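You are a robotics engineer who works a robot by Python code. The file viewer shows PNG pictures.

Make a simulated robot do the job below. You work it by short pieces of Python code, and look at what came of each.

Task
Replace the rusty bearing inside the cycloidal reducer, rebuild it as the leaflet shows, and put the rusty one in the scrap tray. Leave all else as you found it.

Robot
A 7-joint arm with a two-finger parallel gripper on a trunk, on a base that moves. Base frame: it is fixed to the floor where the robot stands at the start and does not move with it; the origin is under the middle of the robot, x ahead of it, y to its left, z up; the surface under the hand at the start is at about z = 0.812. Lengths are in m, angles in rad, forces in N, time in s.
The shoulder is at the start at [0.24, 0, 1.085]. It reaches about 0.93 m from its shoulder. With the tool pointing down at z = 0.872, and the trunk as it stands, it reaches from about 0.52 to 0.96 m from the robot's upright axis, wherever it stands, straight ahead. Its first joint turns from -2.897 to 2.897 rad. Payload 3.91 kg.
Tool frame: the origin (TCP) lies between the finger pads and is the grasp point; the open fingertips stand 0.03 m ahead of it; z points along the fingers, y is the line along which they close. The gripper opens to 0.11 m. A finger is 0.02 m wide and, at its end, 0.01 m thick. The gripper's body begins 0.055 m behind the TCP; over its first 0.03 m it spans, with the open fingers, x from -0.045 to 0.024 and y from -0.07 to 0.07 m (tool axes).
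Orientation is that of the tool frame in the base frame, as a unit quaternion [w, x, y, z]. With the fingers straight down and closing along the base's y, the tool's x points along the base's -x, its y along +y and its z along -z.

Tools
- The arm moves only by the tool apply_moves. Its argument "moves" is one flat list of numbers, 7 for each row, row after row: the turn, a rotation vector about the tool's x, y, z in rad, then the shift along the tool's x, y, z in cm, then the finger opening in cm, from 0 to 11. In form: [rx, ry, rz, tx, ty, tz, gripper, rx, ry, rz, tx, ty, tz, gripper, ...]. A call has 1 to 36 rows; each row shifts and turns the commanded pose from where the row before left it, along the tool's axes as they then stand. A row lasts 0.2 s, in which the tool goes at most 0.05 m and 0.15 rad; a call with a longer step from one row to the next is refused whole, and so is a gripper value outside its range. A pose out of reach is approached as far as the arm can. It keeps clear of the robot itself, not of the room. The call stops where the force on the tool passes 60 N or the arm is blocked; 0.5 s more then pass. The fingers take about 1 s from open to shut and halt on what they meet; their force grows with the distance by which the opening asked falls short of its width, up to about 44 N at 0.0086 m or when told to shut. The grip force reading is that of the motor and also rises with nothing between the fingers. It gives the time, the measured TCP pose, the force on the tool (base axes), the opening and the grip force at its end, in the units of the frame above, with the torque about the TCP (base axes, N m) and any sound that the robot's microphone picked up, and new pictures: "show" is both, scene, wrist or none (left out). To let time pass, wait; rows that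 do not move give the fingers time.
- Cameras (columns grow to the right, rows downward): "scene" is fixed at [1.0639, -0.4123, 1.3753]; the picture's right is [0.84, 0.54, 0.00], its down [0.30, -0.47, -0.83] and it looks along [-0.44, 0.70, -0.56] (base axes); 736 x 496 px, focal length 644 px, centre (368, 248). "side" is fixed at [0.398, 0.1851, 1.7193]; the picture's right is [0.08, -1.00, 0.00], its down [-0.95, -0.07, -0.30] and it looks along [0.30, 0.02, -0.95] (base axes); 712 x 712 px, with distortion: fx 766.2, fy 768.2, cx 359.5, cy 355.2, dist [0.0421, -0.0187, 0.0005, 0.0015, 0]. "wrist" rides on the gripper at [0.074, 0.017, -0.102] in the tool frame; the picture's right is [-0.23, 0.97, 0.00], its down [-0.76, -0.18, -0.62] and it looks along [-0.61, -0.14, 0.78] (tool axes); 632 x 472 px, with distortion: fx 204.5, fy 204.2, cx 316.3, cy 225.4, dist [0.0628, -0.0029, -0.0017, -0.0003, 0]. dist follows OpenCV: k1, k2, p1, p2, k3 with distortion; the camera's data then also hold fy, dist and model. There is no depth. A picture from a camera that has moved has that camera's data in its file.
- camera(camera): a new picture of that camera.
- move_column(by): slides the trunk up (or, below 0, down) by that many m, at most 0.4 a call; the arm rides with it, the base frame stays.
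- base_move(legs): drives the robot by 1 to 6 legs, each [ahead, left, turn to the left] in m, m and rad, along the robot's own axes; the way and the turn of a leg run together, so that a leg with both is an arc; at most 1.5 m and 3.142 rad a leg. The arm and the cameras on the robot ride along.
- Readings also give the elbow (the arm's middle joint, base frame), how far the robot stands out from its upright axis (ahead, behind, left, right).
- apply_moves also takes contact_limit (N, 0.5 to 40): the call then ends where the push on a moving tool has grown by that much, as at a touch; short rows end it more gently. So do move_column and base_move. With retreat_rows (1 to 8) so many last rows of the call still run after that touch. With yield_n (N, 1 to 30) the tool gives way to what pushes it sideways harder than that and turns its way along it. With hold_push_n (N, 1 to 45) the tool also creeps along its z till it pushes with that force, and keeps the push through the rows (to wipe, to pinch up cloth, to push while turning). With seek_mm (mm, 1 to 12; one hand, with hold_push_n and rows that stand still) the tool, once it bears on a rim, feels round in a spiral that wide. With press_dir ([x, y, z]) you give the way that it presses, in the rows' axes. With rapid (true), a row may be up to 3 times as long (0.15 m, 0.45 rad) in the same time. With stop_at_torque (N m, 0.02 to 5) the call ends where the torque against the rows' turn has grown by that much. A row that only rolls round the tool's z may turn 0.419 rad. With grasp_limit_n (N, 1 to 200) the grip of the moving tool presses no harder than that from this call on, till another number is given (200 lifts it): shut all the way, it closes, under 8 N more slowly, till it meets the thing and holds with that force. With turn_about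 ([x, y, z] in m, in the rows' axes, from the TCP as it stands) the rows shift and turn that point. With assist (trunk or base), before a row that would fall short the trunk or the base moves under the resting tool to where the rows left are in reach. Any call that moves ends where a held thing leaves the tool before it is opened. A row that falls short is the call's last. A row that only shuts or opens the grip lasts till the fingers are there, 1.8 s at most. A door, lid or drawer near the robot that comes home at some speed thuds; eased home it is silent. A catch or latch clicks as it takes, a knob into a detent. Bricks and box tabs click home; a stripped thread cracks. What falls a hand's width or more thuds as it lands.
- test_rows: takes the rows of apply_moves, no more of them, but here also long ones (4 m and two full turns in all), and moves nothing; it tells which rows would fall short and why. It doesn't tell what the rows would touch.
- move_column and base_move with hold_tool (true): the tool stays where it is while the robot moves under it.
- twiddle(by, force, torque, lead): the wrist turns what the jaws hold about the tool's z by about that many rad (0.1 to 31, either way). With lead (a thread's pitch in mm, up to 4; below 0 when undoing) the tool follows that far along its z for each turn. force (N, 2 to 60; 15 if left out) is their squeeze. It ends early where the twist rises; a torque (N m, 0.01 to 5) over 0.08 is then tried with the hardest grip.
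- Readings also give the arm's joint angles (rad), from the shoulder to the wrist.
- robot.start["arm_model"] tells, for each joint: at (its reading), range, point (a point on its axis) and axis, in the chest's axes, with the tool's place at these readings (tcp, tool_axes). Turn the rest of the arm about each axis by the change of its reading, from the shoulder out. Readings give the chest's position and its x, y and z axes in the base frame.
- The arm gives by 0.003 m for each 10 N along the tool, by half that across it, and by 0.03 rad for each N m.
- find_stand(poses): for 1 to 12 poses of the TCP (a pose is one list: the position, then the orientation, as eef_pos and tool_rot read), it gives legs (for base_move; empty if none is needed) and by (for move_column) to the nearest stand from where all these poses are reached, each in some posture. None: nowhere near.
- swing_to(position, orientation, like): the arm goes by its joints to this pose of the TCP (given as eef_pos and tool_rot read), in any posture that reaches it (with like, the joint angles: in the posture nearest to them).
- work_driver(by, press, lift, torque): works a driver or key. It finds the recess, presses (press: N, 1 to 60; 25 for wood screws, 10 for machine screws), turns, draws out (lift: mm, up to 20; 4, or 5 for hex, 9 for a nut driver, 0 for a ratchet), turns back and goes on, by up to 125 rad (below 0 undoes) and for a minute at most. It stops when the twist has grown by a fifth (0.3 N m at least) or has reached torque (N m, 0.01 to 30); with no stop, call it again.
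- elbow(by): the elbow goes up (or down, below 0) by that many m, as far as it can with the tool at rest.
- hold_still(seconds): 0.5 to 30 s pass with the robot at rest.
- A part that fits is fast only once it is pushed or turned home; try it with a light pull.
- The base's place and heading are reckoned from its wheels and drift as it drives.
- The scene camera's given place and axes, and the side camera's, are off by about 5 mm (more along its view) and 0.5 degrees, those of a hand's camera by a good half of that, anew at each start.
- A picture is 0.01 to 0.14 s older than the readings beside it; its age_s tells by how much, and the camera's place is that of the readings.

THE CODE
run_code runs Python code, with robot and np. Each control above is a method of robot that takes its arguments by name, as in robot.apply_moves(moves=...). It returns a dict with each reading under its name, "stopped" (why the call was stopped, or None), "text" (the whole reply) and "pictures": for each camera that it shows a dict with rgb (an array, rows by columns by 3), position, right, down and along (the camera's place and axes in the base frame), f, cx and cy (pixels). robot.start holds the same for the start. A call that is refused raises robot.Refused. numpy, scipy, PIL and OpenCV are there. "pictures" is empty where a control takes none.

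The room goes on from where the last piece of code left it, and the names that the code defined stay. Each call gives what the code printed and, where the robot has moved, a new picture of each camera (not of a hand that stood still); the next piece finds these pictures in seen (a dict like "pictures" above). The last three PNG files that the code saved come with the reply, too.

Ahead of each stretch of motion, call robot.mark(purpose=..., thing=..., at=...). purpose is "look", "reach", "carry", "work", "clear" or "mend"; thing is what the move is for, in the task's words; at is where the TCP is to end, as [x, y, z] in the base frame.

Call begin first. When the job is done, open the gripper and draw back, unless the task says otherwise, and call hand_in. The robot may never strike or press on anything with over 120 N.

Request:
begin()

```text
The code runs in /workdir/runs/start0.
clock: 0.0
eef_pos: [0.6389, -0.1214, 1.0341]
tool_rot: [0.001, 0.0, 1.0, 0.0]
ft_force: [-0.2, 0.2, -0.3]
moment: [-0.01, -0.01, -0.01]
finger_gap: 0.1103
grip_force: 0.0
joint angles: [1.297, 1.656, -1.203, 2.014, -1.326, 1.862, -2.374]
elbow: [0.371, -0.3353, 1.1299]
trunk travel left (down, up): [-0.6, 0.082]
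robot x, y, heading: [0.0012, -0.0026, 0.001]
stands out: [0.69, 0.34, 0.34, 0.403]
chest position: [0.1404, -0.0015, 1.0851]
chest axes: [[1.0, 0.0, 0.0], [0.0, 1.0, 0.0], [0.0, 0.0, 1.0]]
at 0 s; pictures: scene, wrist, side
```

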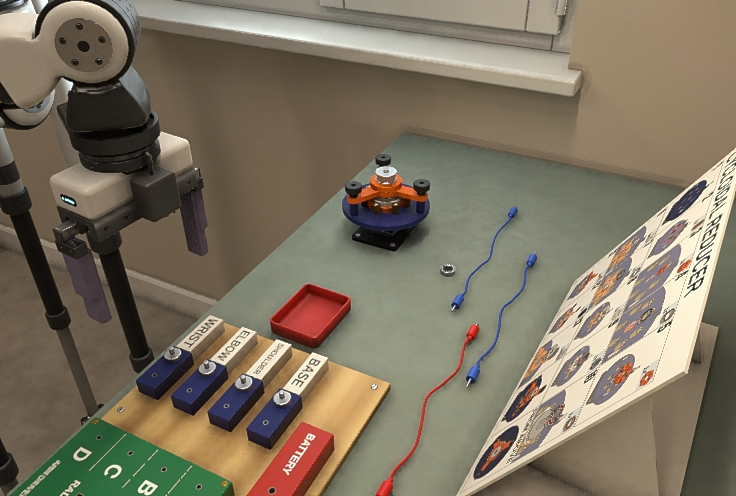

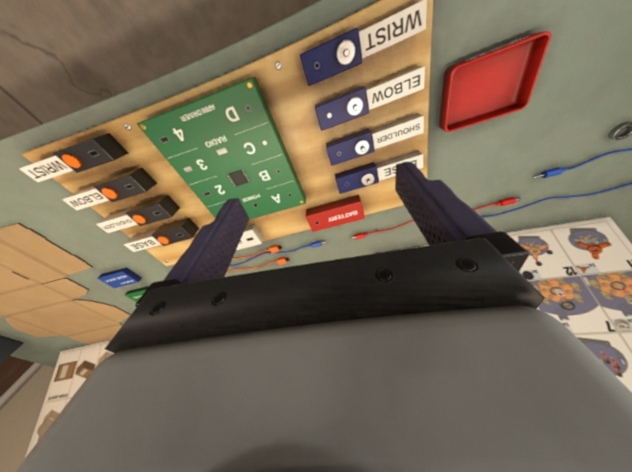

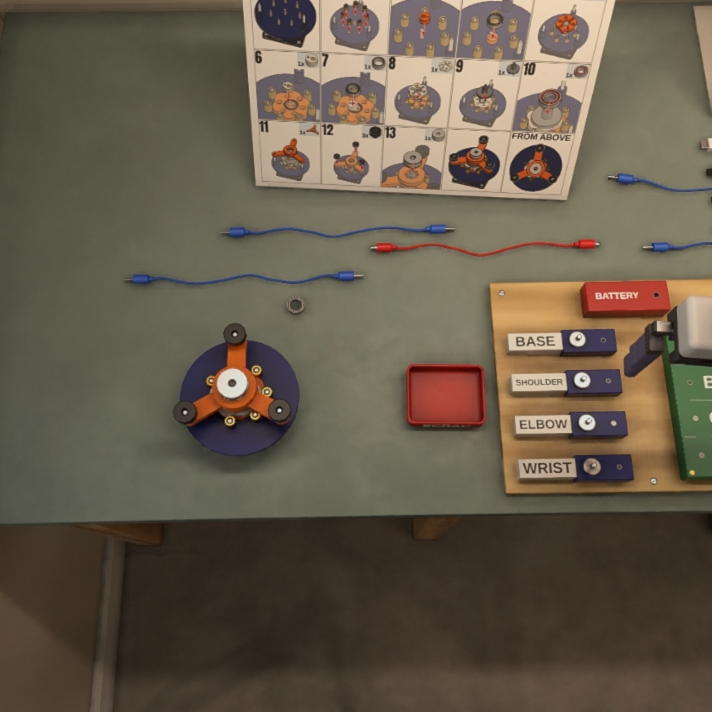

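```python
import cv2, os
from PIL import Image
print(robot.start.keys())
print(robot.start['arm_model'])
P=robot.start['pictures']
for k,v in P.items():
    print(k,{a:b for a,b in v.items() if a!='rgb'})
def crop(img,box,s,name):
    x0,y0,x1,y1=box
    c=img[y0:y1,x0:x1]
    c=cv2.resize(c,None,fx=s,fy=s,interpolation=cv2.INTER_CUBIC)
    Image.fromarray(c).save(name)
crop(P['side']['rgb'],(235,0,625,205),4,'a.png')
crop(P['side']['rgb'],(150,280,330,470),6,'b.png')
crop(P['scene']['rgb'],(320,140,480,290),7,'c.png')
print(os.listdir('.'))
```

```text
dict_keys(['stopped', 'text', 'clock', 'eef_pos', 'tool_rot', 'ft_force', 'moment', 'finger_gap', 'grip_force', 'joint angles', 'elbow', 'trunk travel left (down, up)', 'robot x, y, heading', 'stands out', 'chest position', 'chest axes', 'pictures', 'arm_model'])
{'at': [1.29661, 1.65684, -1.20323, 2.01359, -1.32715, 1.86139, -2.37278], 'range': [[-2.86234, 2.86234], [-1.15192, 2.16421], [-2.56563, 2.56563], [0.03491, 2.56563], [-2.86234, 2.86234], [-2.00713, 2.00713], [-3.00197, 3.00197]], 'point': [[0.1, 0.0, 0.1], [0.1, 0.0, 0.0], [0.1291, -0.1036, 0.0093], [0.2285, -0.3353, 0.0436], [0.3299, -0.2849, 0.0848], [0.4985, -0.1218, 0.1549], [0.4985, -0.1218, 0.0849]], 'axis': [[0.0, 0.0, -1.0], [-0.9626, -0.2708, 0.0], [0.2698, -0.9591, 0.086], [-0.3676, -0.02, 0.9298], [0.6886, 0.6661, 0.2866], [-0.6953, 0.7188, 0.0], [0.0, 0.0001, -1.0]], 'slides': [False, False, False, False, False, False, False], 'tcp': [0.4985, -0.1218, -0.0501], 'tool_axes': [[-1.0, 0.0, 0.0], [0.0, 1.0, 0.0001], [0.0, 0.0001, -1.0]]}
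scene {'position': array([ 1.0639, -0.4123,  1.3753]), 'right': array([0.8442, 0.536 , 0.    ]), 'down': array([ 0.3013, -0.4745, -0.8271]), 'along': array([-0.4434,  0.6982, -0.562 ]), 'f': 644.2, 'cx': 368.0, 'cy': 248.0, 'age_s': 0.133}
wrist {'position': array([ 0.5642, -0.1036,  1.1396]), 'right': array([ 2.265e-01,  9.741e-01, -5.000e-04]), 'down': array([ 0.7613, -0.1767,  0.6238]), 'along': array([ 0.6075, -0.1417, -0.7816]), 'f': 204.5, 'cx': 316.3, 'cy': 225.4, 'fy': 204.2, 'dist': array([ 0.0628, -0.0029, -0.0017, -0.0003,  0.    ]), 'model': 'radial', 'age_s': 0.12}
side {'position': array([0.398 , 0.1851, 1.7193]), 'right': array([ 0.0754, -0.9971,  0.    ]), 'down': array([-0.9508, -0.0719, -0.3013]), 'along': array([ 0.3004,  0.0227, -0.9535]), 'f': 766.2, 'cx': 359.5, 'cy': 355.2, 'fy': 768.2, 'dist': array([ 0.0421, -0.0187,  0.0005,  0.0015,  0.    ]), 'model': 'radial', 'age_s': 0.127}
['now.json', '.link', '.new', 'a.png', '.mark', 'c.png', '.shown', 'printed.txt', 'pics', 'b.png']
at 0 s; pictures: a.png, b.png, c.png
```

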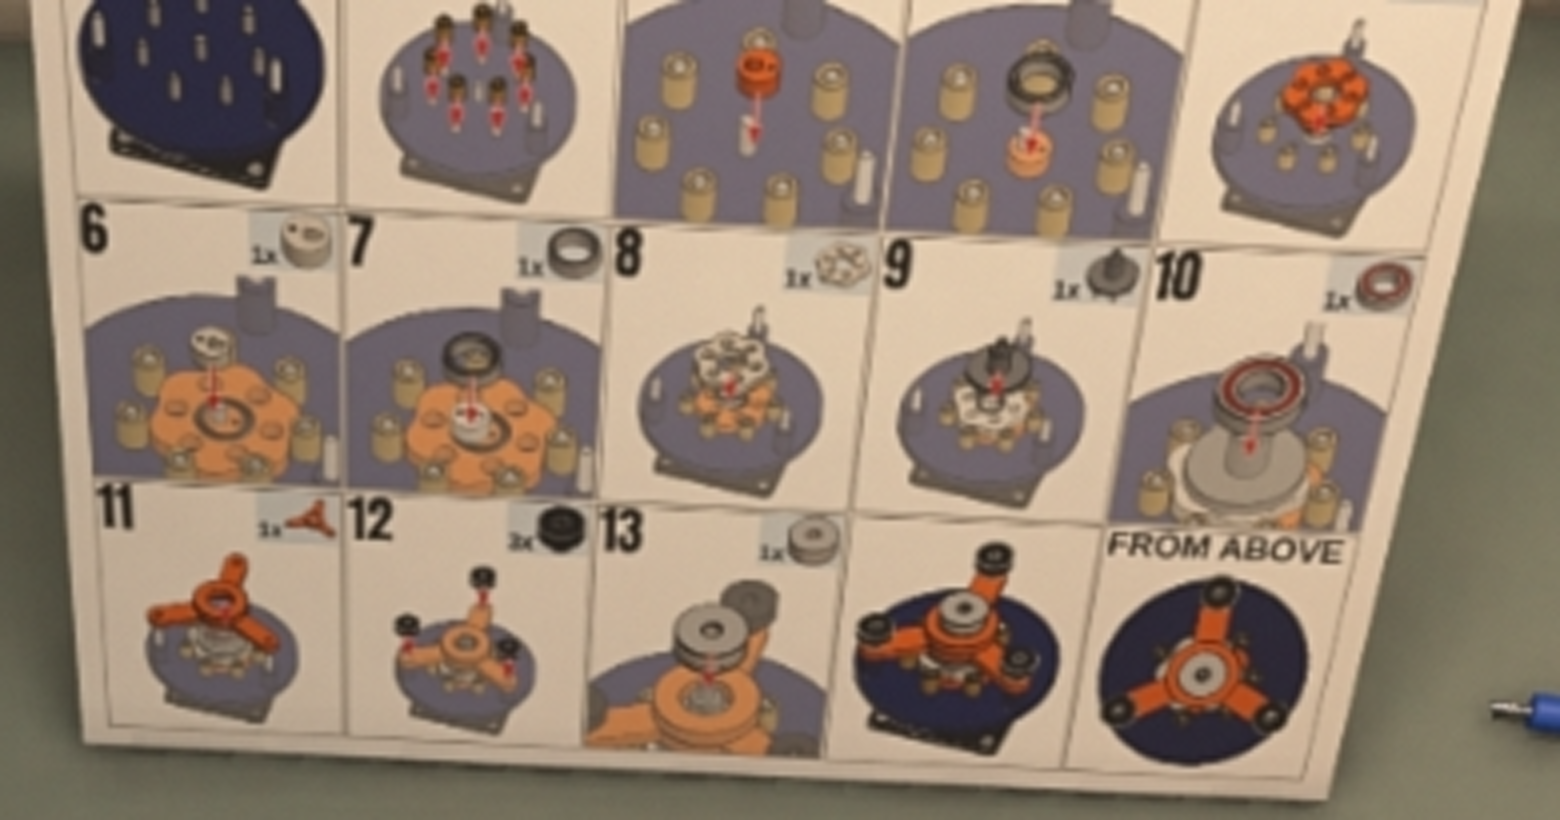

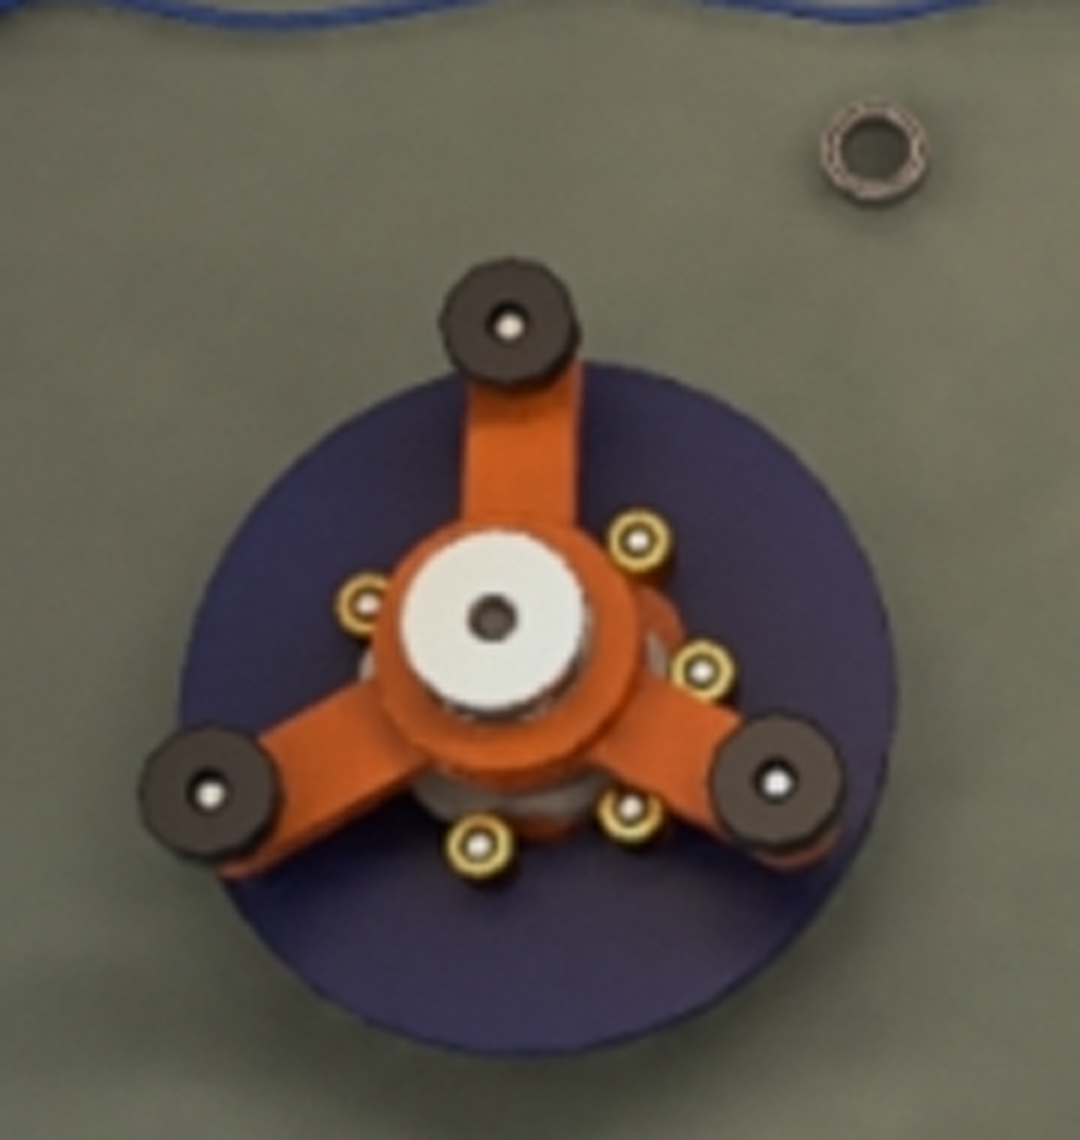

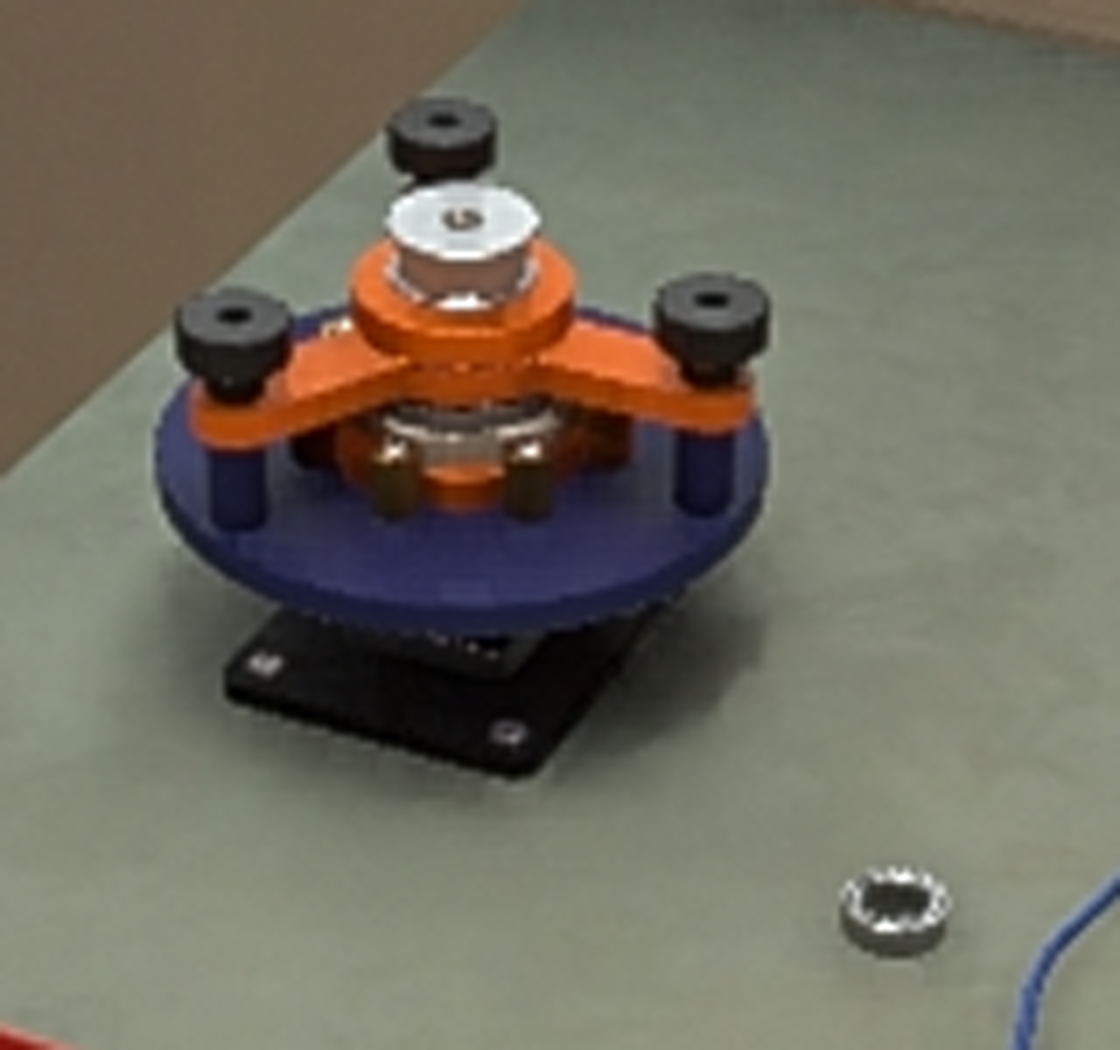

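```python
def avg(cam,n=8):
    ims=[robot.camera(camera=cam)['pictures'][cam] for i in range(n)]
    d=dict(ims[0]); d['rgb']=np.mean([i['rgb'].astype(float) for i in ims],0).round().astype(np.uint8)
    d['sd']=np.std([i['rgb'].astype(float) for i in ims],0).mean()
    return d
S0=avg('side'); C0=avg('scene')
print(S0['sd'],C0['sd'])
crop(S0['rgb'],(235,0,430,130),8,'a.png')
crop(S0['rgb'],(380,0,620,140),7,'b.png')
# rectify scene leaflet
src=np.float32([[752,128],[686,374],[455,496],[550,290]])
crop(C0['rgb'],(450,140,736,496),4,'c.png')
```

```text
0.6900167290414206 0.7174079544729682
at 0 s; pictures: a.png, b.png, c.png
```

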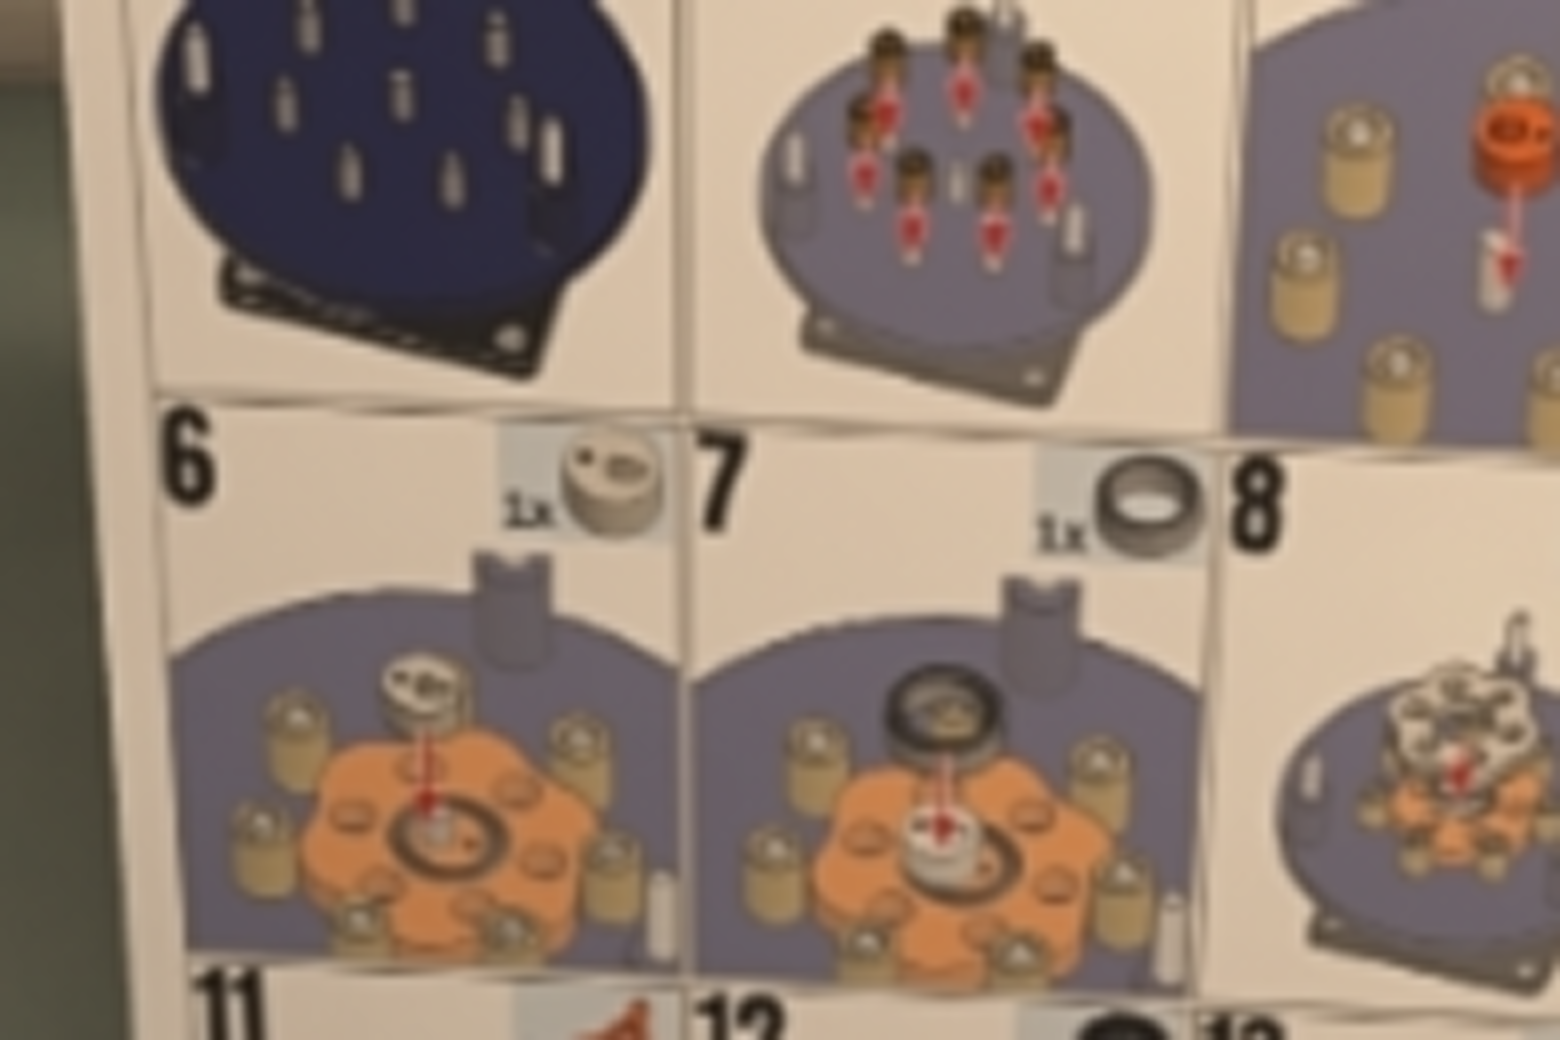

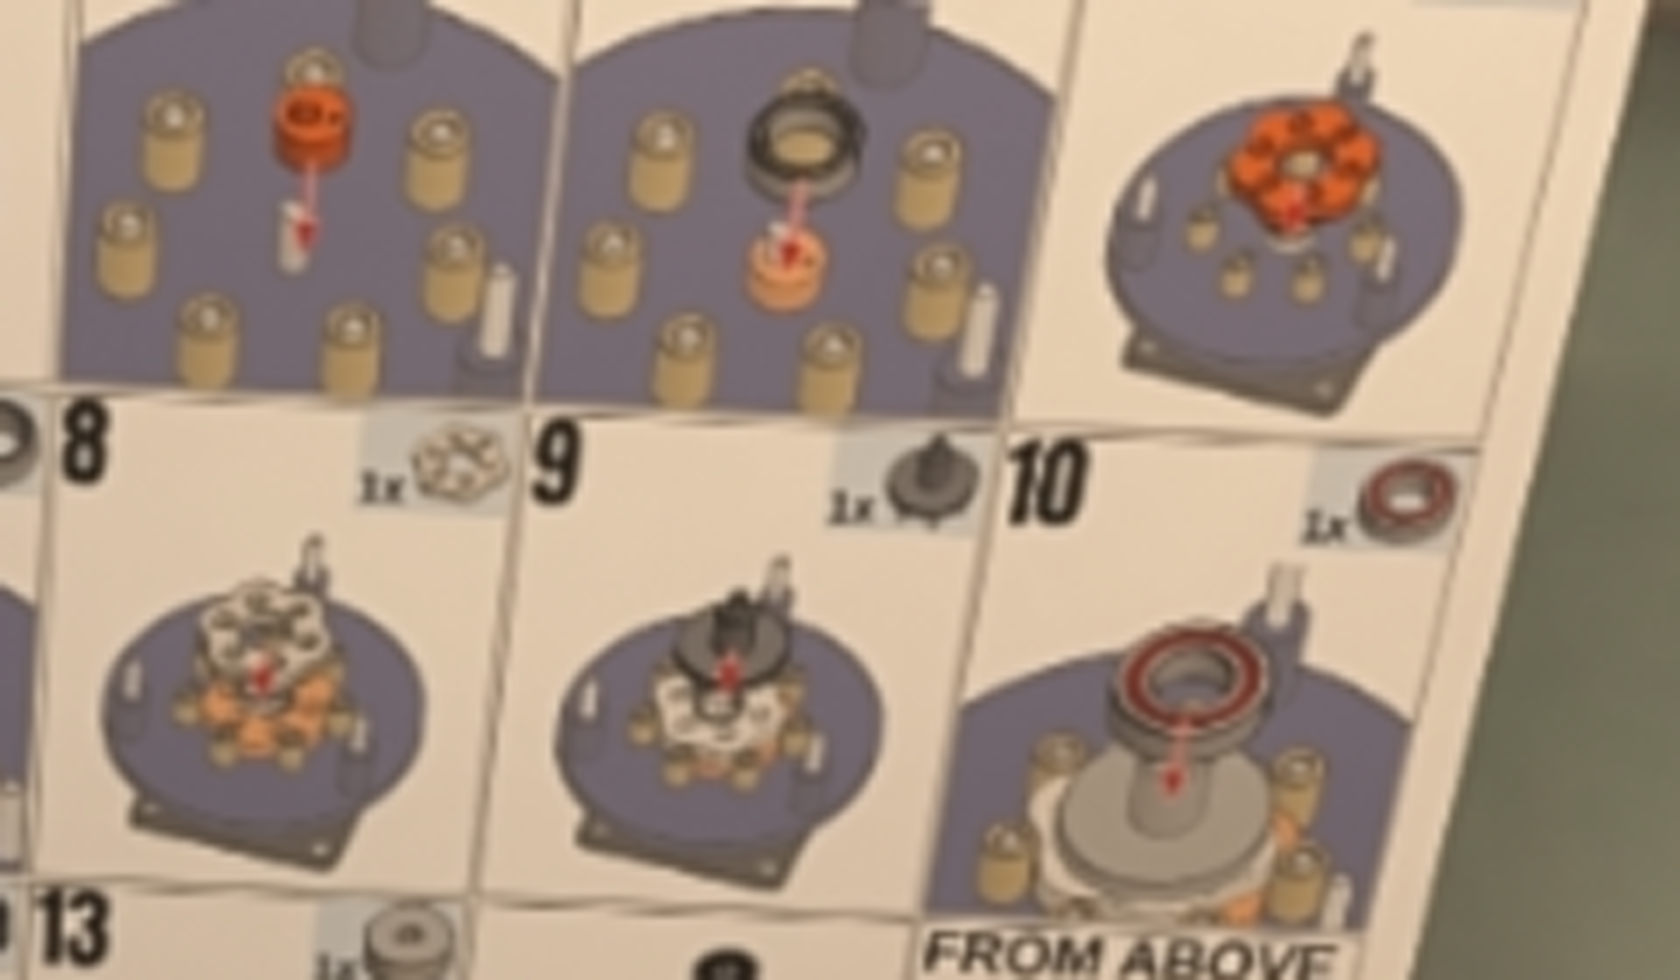

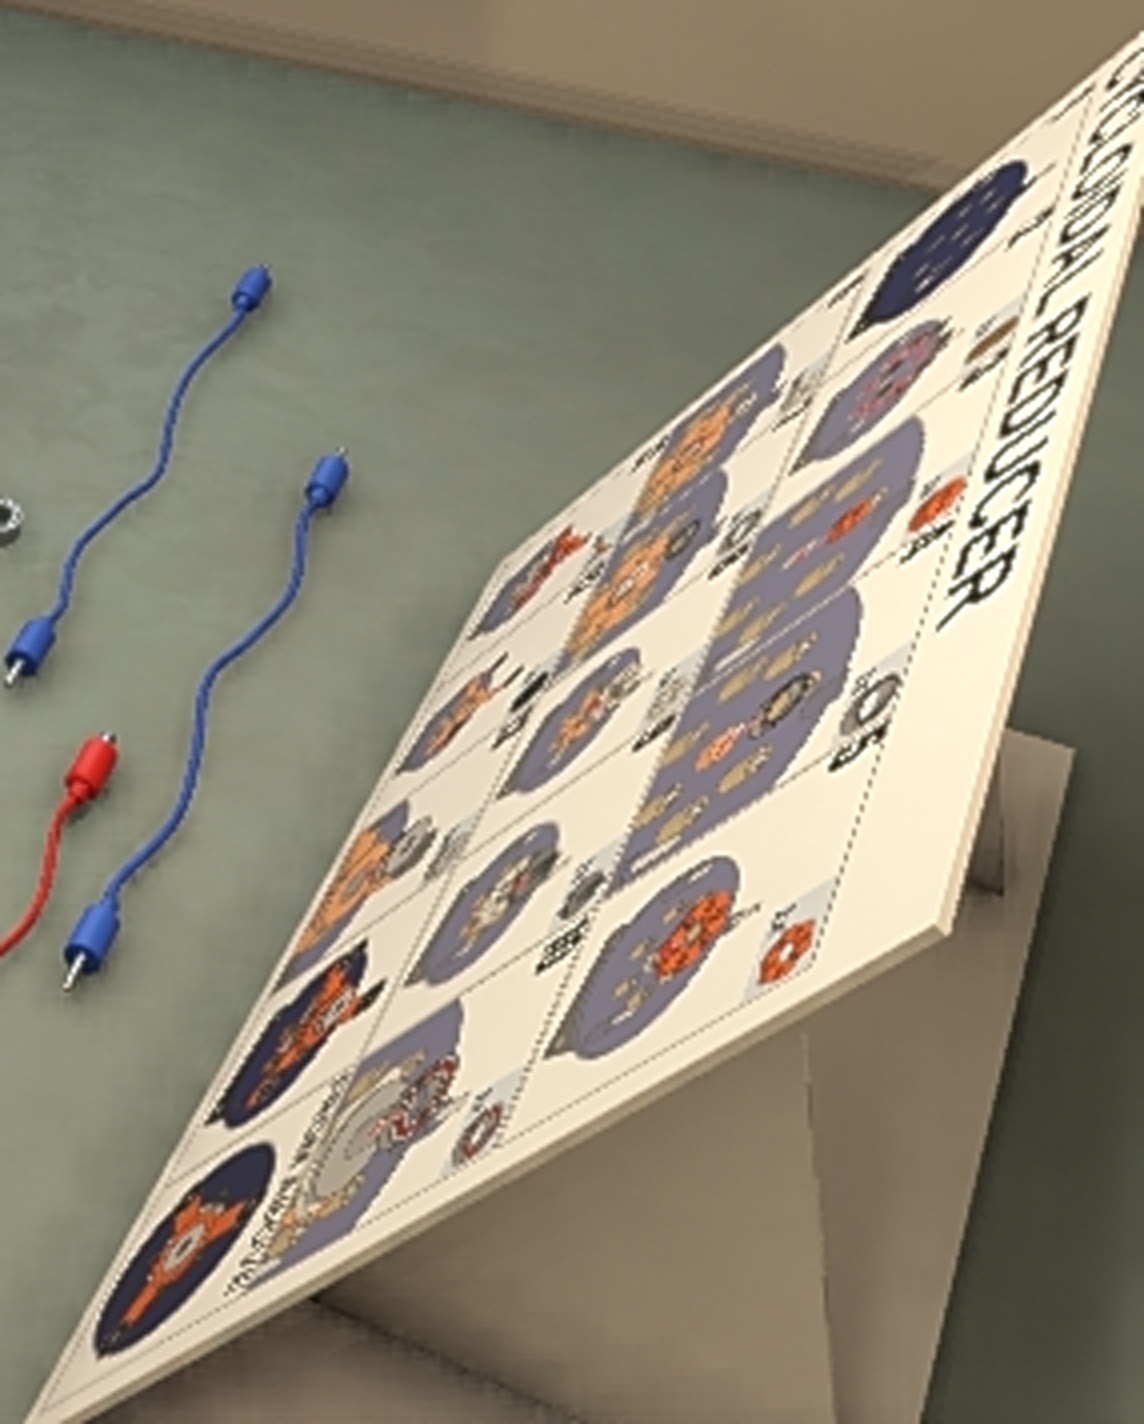

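```python
from scipy.spatial.transform import Rotation as Rot
from scipy.optimize import least_squares
np.set_printoptions(precision=4,suppress=True,linewidth=160)
def KD(c):
    K=np.array([[c['f'],0,c['cx']],[0,c.get('fy',c['f']),c['cy']],[0,0,1.]])
    return K,np.array(c.get('dist',np.zeros(5)),float)
def RC(c):
    M=np.array([c['right'],c['down'],c['along']],float)
    u,s,vt=np.linalg.svd(M); return u@vt
def proj(c,X):
    X=np.atleast_2d(np.array(X,float)); K,D=KD(c)
    Y=(X-c['position'])@RC(c).T
    return cv2.projectPoints(Y.reshape(-1,1,3),np.zeros(3),np.zeros(3),K,D)[0].reshape(-1,2)
def ray(c,uv):
    K,D=KD(c)
    p=cv2.undistortPointsIter(np.array(uv,float).reshape(-1,1,2),K,D,None,None,(3,100,1e-10)).reshape(-1,2)
    d=np.c_[p,np.ones(len(p))]@RC(c)
    return d/np.linalg.norm(d,axis=1)[:,None]
def onz(c,uv,z):
    d=ray(c,uv); o=np.array(c['position']); t=(z-o[2])/d[:,2]
    r=o+d*t[:,None]
    return r[0] if len(r)==1 else r
def tri(obs):
    A=np.zeros((3,3));b=np.zeros(3);L=[]
    for c,uv in obs:
        d=ray(c,uv)[0];M=np.eye(3)-np.outer(d,d);A+=M;b+=M@c['position'];L.append((M,c['position']))
    X=np.linalg.solve(A,b)
    return X,[round(float(np.linalg.norm(M@(X-o)))*1000,2) for M,o in L]
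def un(box,s,p): return ((p[0]+.5)/s-.5+box[0],(p[1]+.5)/s-.5+box[1])
bs=(150,280);bc=(320,140)
pts={'pulley':((493,618),(463,218)),'nutA':((508,320),(712,299)),'nutB':((207,792),(442,121)),'nutC':((777,779),(234,315)),'new':((874,148),(896,900))}
for k,(a,b) in pts.items():
    print(k,tri([(S0,un(bs,6,a)),(C0,un(bc,7,b))]))
for k,uv in {'tray':(446,396),'t1':(407,365),'t2':(485,426),'edge':(300,519),'edge2':(50,522),'bl':(125,279),'br':(364,276),'leaf':(256,186),'leaf2':(567,199),'board':(491,284),'board2':(505,492),'far':(100,10),'left':(0,300)}.items():
    print(k,onz(S0,uv,0.812))
for uv in [(408,130),(680,188),(250,270)]: print(onz(C0,uv,0.812))
```

```text
pulley (array([0.6121, 0.3425, 0.9188]), [4.04, 4.04])
nutA (array([0.6709, 0.3481, 0.9131]), [4.22, 4.22])
nutB (array([0.5776, 0.3907, 0.9131]), [3.98, 3.98])
nutC (array([0.5877, 0.289 , 0.9125]), [3.93, 3.93])
new (array([0.7477, 0.2957, 0.8161]), [4.86, 4.86])
tray [0.6399 0.0976 0.812 ]
t1 [0.6757 0.1472 0.812 ]
t2 [0.6063 0.0493 0.812 ]
edge [0.4803 0.2607 0.812 ]
edge2 [0.4561 0.5481 0.812 ]
bl [0.7629 0.5134 0.812 ]
br [0.7903 0.209  0.812 ]
leaf [0.9085 0.362  0.812 ]
leaf2 [ 0.9196 -0.05    0.812 ]
board [0.7914 0.0465 0.812 ]
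board2 [0.5295 0.0241 0.812 ]
far [1.1713 0.6165 0.812 ]
left [0.7224 0.6648 0.812 ]
[0.4518 0.7107 0.812 ]
[0.9912 0.7515 0.812 ]
[0.5031 0.1448 0.812 ]
at 0 s; pictures: none, as the robot has not moved
```

```python
W0=avg('wrist')
st=robot.start
def Rq(q): return Rot.from_quat([q[1],q[2],q[3],q[0]]).as_matrix()
p0=np.array(st['eef_pos']);R0=Rq(st['tool_rot'])
print(st['eef_pos'],st['tool_rot'],st['finger_gap'])
print('cam in tool',R0.T@(W0['position']-p0), RC(W0)@R0)
def draw(c,box,s,name,pts=None,lines=None,gam=1.0):
    x0,y0,x1,y1=box
    im=c['rgb'][y0:y1,x0:x1]
    if gam!=1: im=(255*(im/255.)**gam).astype(np.uint8)
    im=cv2.resize(im,None,fx=s,fy=s,interpolation=cv2.INTER_CUBIC).copy()
    f=lambda uv:(np.array(uv)-[x0,y0]+.5)*s-.5
    if pts is not None:
        for uv in proj(c,pts):
            q=f(uv); cv2.circle(im,(int(round(q[0])),int(round(q[1]))),2,(0,255,0),-1)
    for L in (lines or []):
        q=f(proj(c,L)); cv2.polylines(im,[np.round(q*16).astype(np.int32)],False,(0,255,0),1,cv2.LINE_AA,4)
    if name: Image.fromarray(im).save(name)
    return im
def fingerlines(p,R,g):
    L=[]
    for sg in (1,-1):
        y=sg*g/2;y2=sg*(g/2+.01)
        L.append(np.array([[.01,y,-.02],[.01,y,.03],[-.01,y,.03],[-.01,y,-.02]])@R.T+p)
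        L.append(np.array([[.01,y,.03],[.01,y2,.03],[-.01,y2,.03],[-.01,y,.03]])@R.T+p)
    return L
FL=fingerlines(p0,R0,.11)
draw(W0,(150,140,530,310),4,'a.png',lines=FL,gam=.6)
draw(C0,(30,140,230,340),6,'b.png',lines=FL,gam=.7)
draw(S0,(590,280,712,400),8,'c.png',lines=FL,gam=.7)
```

```text
[0.6389, -0.1214, 1.0341] [0.001, 0.0, 1.0, 0.0] 0.1103
cam in tool [ 0.0745  0.0178 -0.1056] [[-0.2265  0.974   0.001 ]
 [-0.7626 -0.1767 -0.6223]
 [-0.6059 -0.1417  0.7828]]
at 0 s; pictures: a.png, b.png, c.png
```

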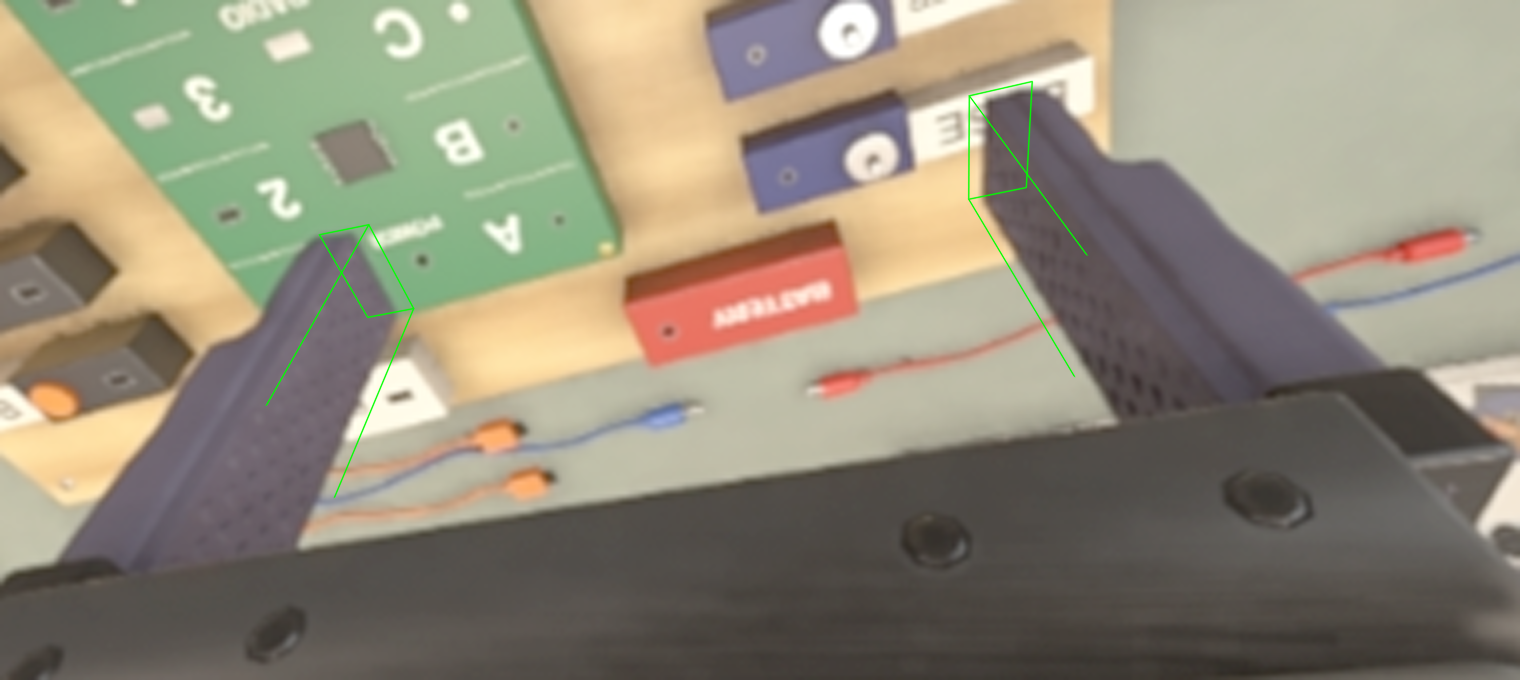

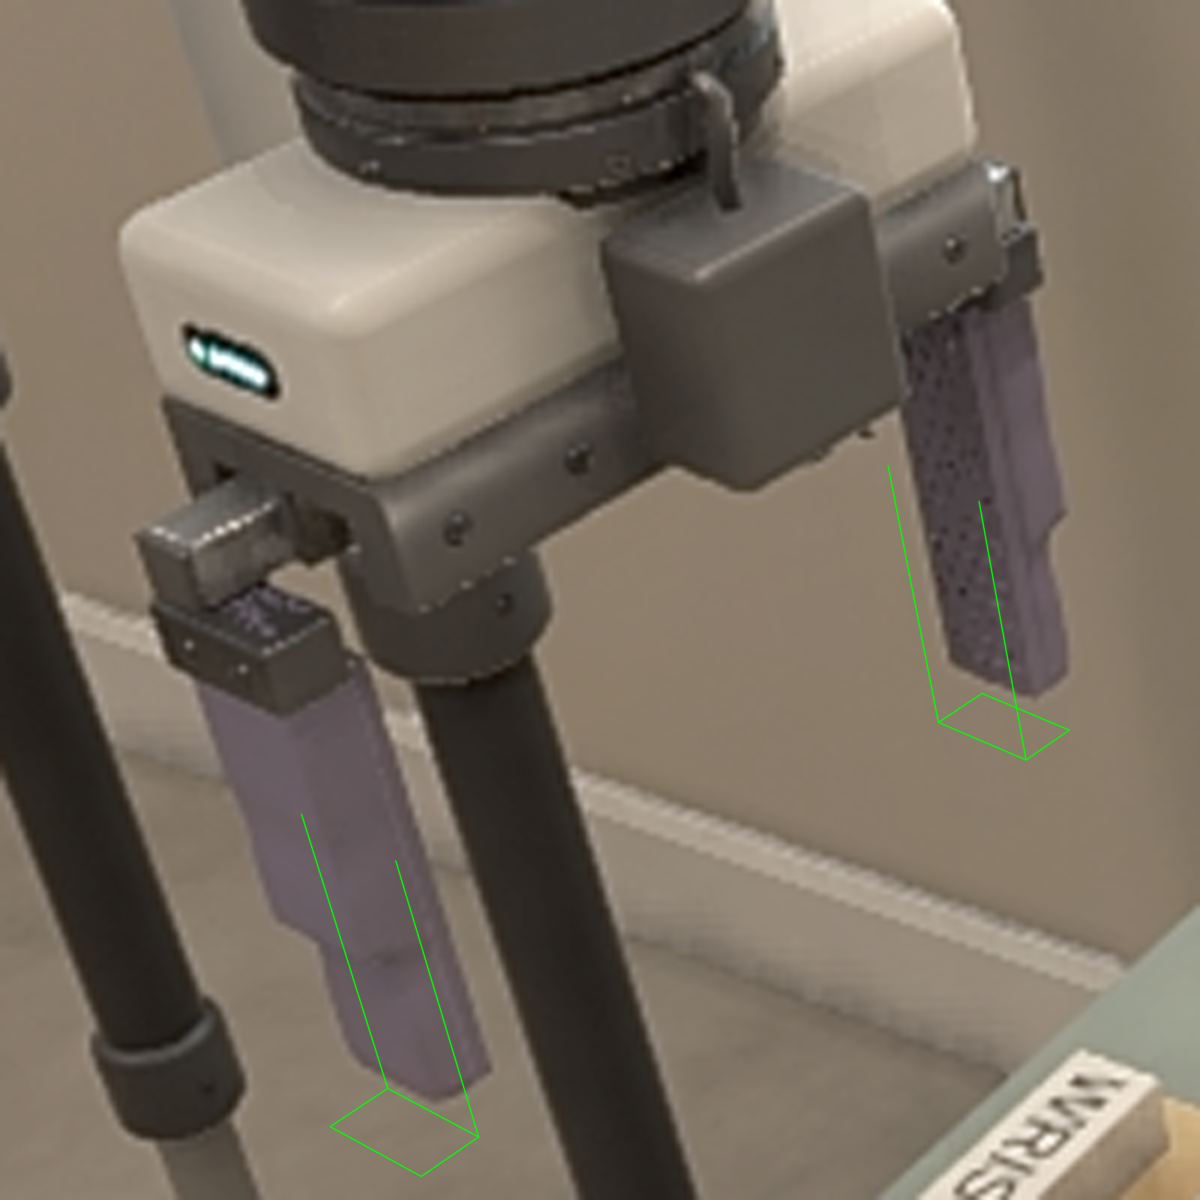

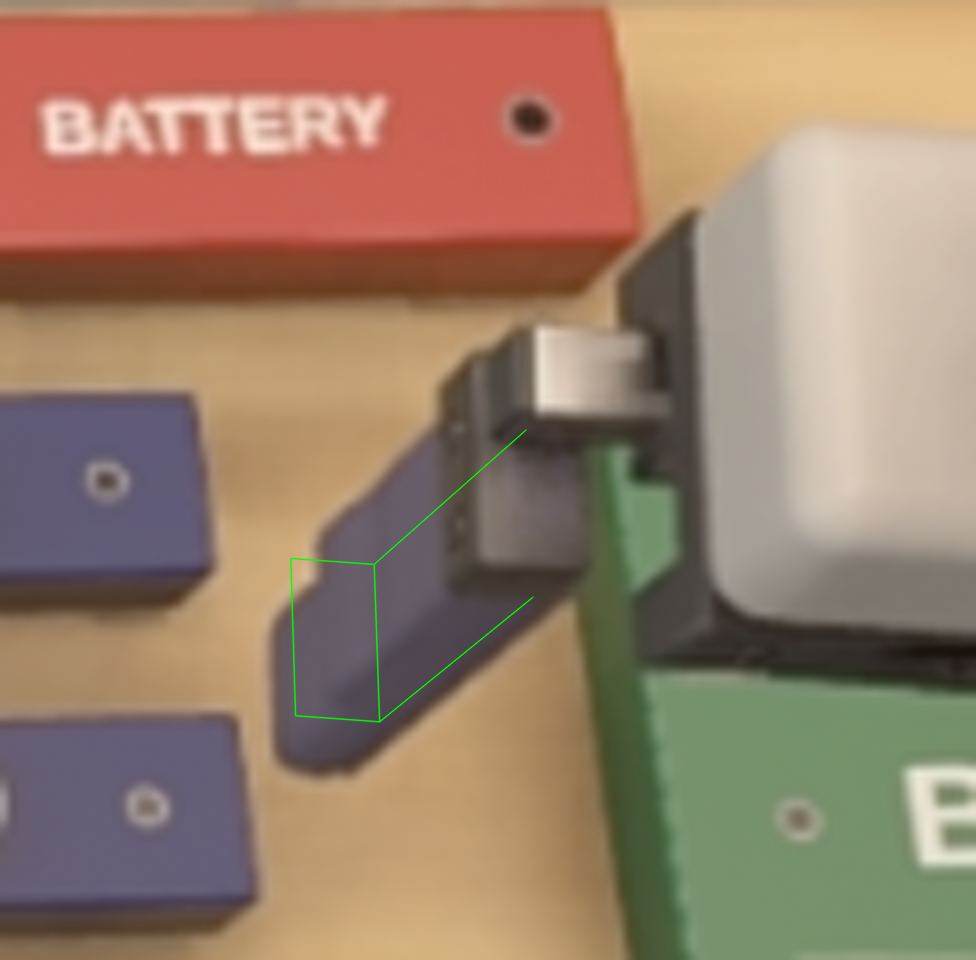

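```python
RD=np.diag([-1.,1.,-1.])
def Ry(yaw): return Rot.from_euler('z',yaw).as_matrix()@RD
class St: pass
G=St(); G.p=p0.copy(); G.R=R0.copy(); G.g=11.0; G.last=st; G.log=[]
VIEWS={'w0':dict(W0,p=p0,R=R0,gap=.1103)}
def meas(r=None):
    r=r or G.last
    return np.array(r['eef_pos']),Rq(r['tool_rot'])
def yawof(R): return np.arctan2(-R[1,0],-R[0,0])
def rows_from(poses,p=None,R=None):
    p=G.p.copy() if p is None else p; R=G.R.copy() if R is None else R
    out=[]
    for (pn,Rn,g) in poses:
        rv=Rot.from_matrix(R.T@Rn).as_rotvec(); t=R.T@(pn-p)*100
        out+= [*rv,*t,g]; p,R=pn,Rn
    return [float(x) for x in out]
def path(wps,v=0.035,w=0.12,blend=0.02,vend=None,acc=0.012):
    """wps: list of (pos,yaw or R or None,grip or None); smooth path"""
    P=[G.p.copy()];Rs=[G.R.copy()];gs=[G.g]
    for pos,yw,g in wps:
        P.append(np.array(pos,float)); Rs.append(Rs[-1] if yw is None else (Ry(yw) if np.isscalar(yw) else yw)); gs.append(gs[-1] if g is None else g)
    L=[max(np.linalg.norm(P[i+1]-P[i]),Rot.from_matrix(Rs[i].T@Rs[i+1]).magnitude()*v/w,1e-5) for i in range(len(wps))]
    S=np.r_[0,np.cumsum(L)]
    def lin(s):
        i=min(max(np.searchsorted(S,s,side='right')-1,0),len(L)-1);u=(s-S[i])/L[i]
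        return i,u,P[i]+(P[i+1]-P[i])*u
    def at(s):
        i,u,p=lin(s)
        for k in range(1,len(P)-1):
            b=min(blend,L[k-1]/2,L[k]/2)
            if abs(s-S[k])<b:
                t=(s-S[k]+b)/(2*b); a=lin(S[k]-b)[2];c=lin(S[k]+b)[2]
                p=(1-t)**2*a+2*t*(1-t)*P[k]+t*t*c
        R=Rs[i]@Rot.from_rotvec(Rot.from_matrix(Rs[i].T@Rs[i+1]).as_rotvec()*u).as_matrix()
        return p,R,gs[i]+(gs[i+1]-gs[i])*u
    T=S[-1];n=1
    while True:
        sp=np.array([min(v,acc*(k+.6),acc*(n-k-.5)) for k in range(n)])
        if sp.sum()>=T: break
        n+=1
    ss=np.cumsum(sp)/sp.sum()*T
    return [at(min(s,T)) for s in ss]
def report(r,full=False):
    p,R=meas(r)
    tilt=Rot.from_matrix(R@G.R.T).as_rotvec()
    print('stop:',r['stopped'],'| p',p,'err mm',((p-G.p)*1000).round(2),'rot err',(tilt*1000).round(1),'yaw %.3f'%yawof(R),'F',r['ft_force'],'M',r['moment'],'gap',r['finger_gap'],'gf',r['grip_force'],'t',r['clock'])
    extra=[l for l in r['text'].split('\n') if not l.startswith(('clock','eef_pos','tool_rot','ft_force','moment','finger_gap','grip_force','elbow','trunk','robot x','stands','chest','joint'))]
    if full: print(r['text'])
    elif extra: print('   ',extra)
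def run(poses,**kw):
    r=None
    for i in range(0,len(poses),36):
        ch=poses[i:i+36]
        r=robot.apply_moves(moves=rows_from(ch),**kw)
        G.last=r; G.p,G.R,G.g=ch[-1][0].copy(),ch[-1][1].copy(),ch[-1][2]
        report(r); G.log.append((G.p.copy(),G.R.copy(),r))
        if r['stopped']:
            G.p,G.R=meas(r); break
    return r
def view(name,cam='wrist',n=4):
    d=avg(cam,n); p,R=meas(); d.update(p=p,R=R,gap=G.last['finger_gap']); VIEWS[name]=d; return d
ps=path([((0.612,0.343,0.985),0,5.5)])
print(len(ps)); print(robot.test_rows(moves=rows_from(ps))['text'])
for tgt in [(0.51,0.195,0.845),(0.72,0.195,0.845),(0.60,0.52,0.845),(0.70,0.52,0.845),(0.51,0.50,0.845)]:
    print(tgt,robot.test_rows(moves=rows_from([(np.array([.612,.343,.985]),RD,5.),(np.array(tgt),RD,5.)]))['text'])
```

```text
17
every row is in reach
(0.51, 0.195, 0.845) every row is in reach
(0.72, 0.195, 0.845) every row is in reach
(0.6, 0.52, 0.845) every row is in reach
(0.7, 0.52, 0.845) every row is in reach
(0.51, 0.5, 0.845) every row is in reach
at 0 s; pictures: scene, wrist, side
```

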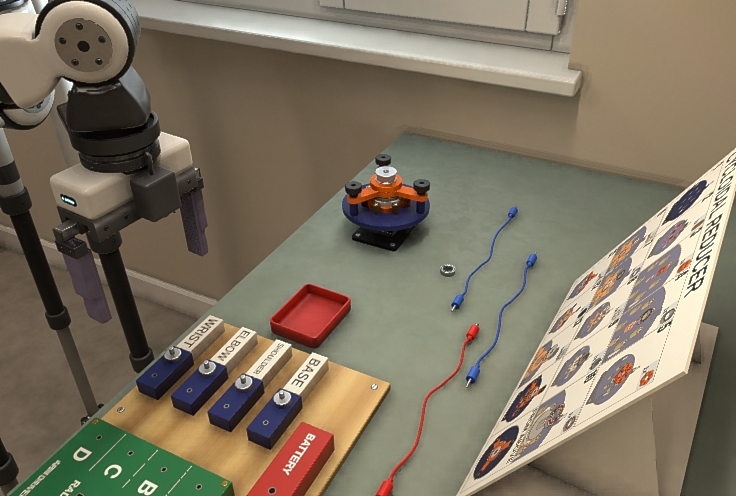

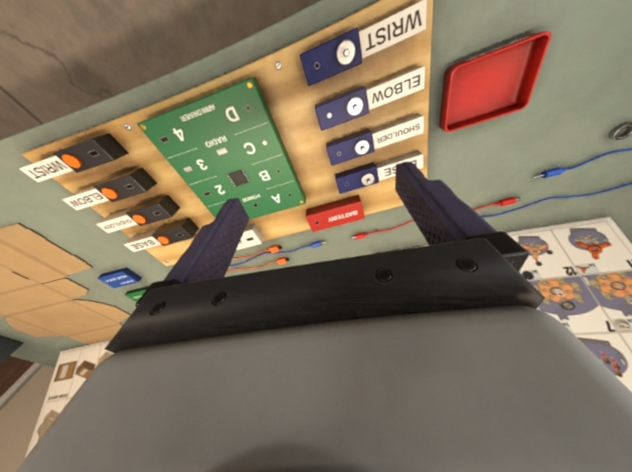

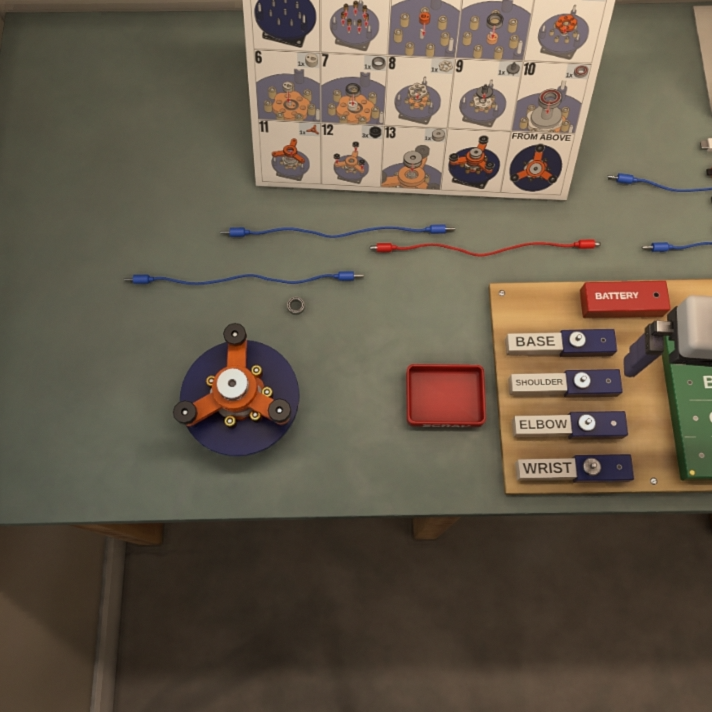

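```python
robot.mark(purpose='reach',thing='pulley of the reducer',at=[0.612,0.343,0.94])
run(path([((0.619,0.225,1.0),0,7.0)]))
view('w1'); view('c1','scene'); view('s1','side')
run(path([((0.612,0.343,0.985),0,5.5)]))
view('w2'); view('c2','scene'); view('s2','side')
print(G.last['text'])
draw(VIEWS['w1'],(300,0,632,260),4,'a.png',gam=.8)
draw(VIEWS['w2'],(200,60,440,280),6,'b.png',gam=.8)
```

```text
stop: None | p [0.6189 0.2241 1.0017] err mm [-0.1 -0.9  1.7] rot err [-4.  6.  0.] yaw -0.000 F [0.3, -0.2, -0.1] M [-0.01, 0.01, -0.02] gap 0.0703 gf 0.1 t 3.0
stop: None | p [0.612  0.3429 0.9873] err mm [ 0.  -0.1  2.3] rot err [ 4.  6. -2.] yaw -0.002 F [0.0, 1.1, -0.4] M [-0.03, 0.05, 0.02] gap 0.0547 gf 0.0 t 4.8
clock: 4.8
eef_pos: [0.612, 0.3429, 0.9873]
tool_rot: [-0.003, 0.001, 1.0, 0.002]
ft_force: [0.0, 1.1, -0.4]
moment: [-0.03, 0.05, 0.02]
finger_gap: 0.0547
grip_force: 0.0
joint angles: [0.154, 1.866, -1.545, 1.742, -1.271, 1.543, -1.55]
elbow: [0.5839, -0.0166, 1.1895]
joints allow a turn about the tool's z of: [4.538, -1.396]
trunk travel left (down, up): [-0.6, 0.082]
robot x, y, heading: [0.0012, -0.0026, 0.001]
stands out: [0.675, 0.34, 0.399, 0.34]
chest position: [0.1404, -0.0015, 1.0846]
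chest axes: [[1.0, 0.0, 0.0], [0.0, 1.0, -0.0001], [0.0, 0.0001, 1.0]]
at 5 s; pictures: scene, wrist, side, a.png, b.png
```

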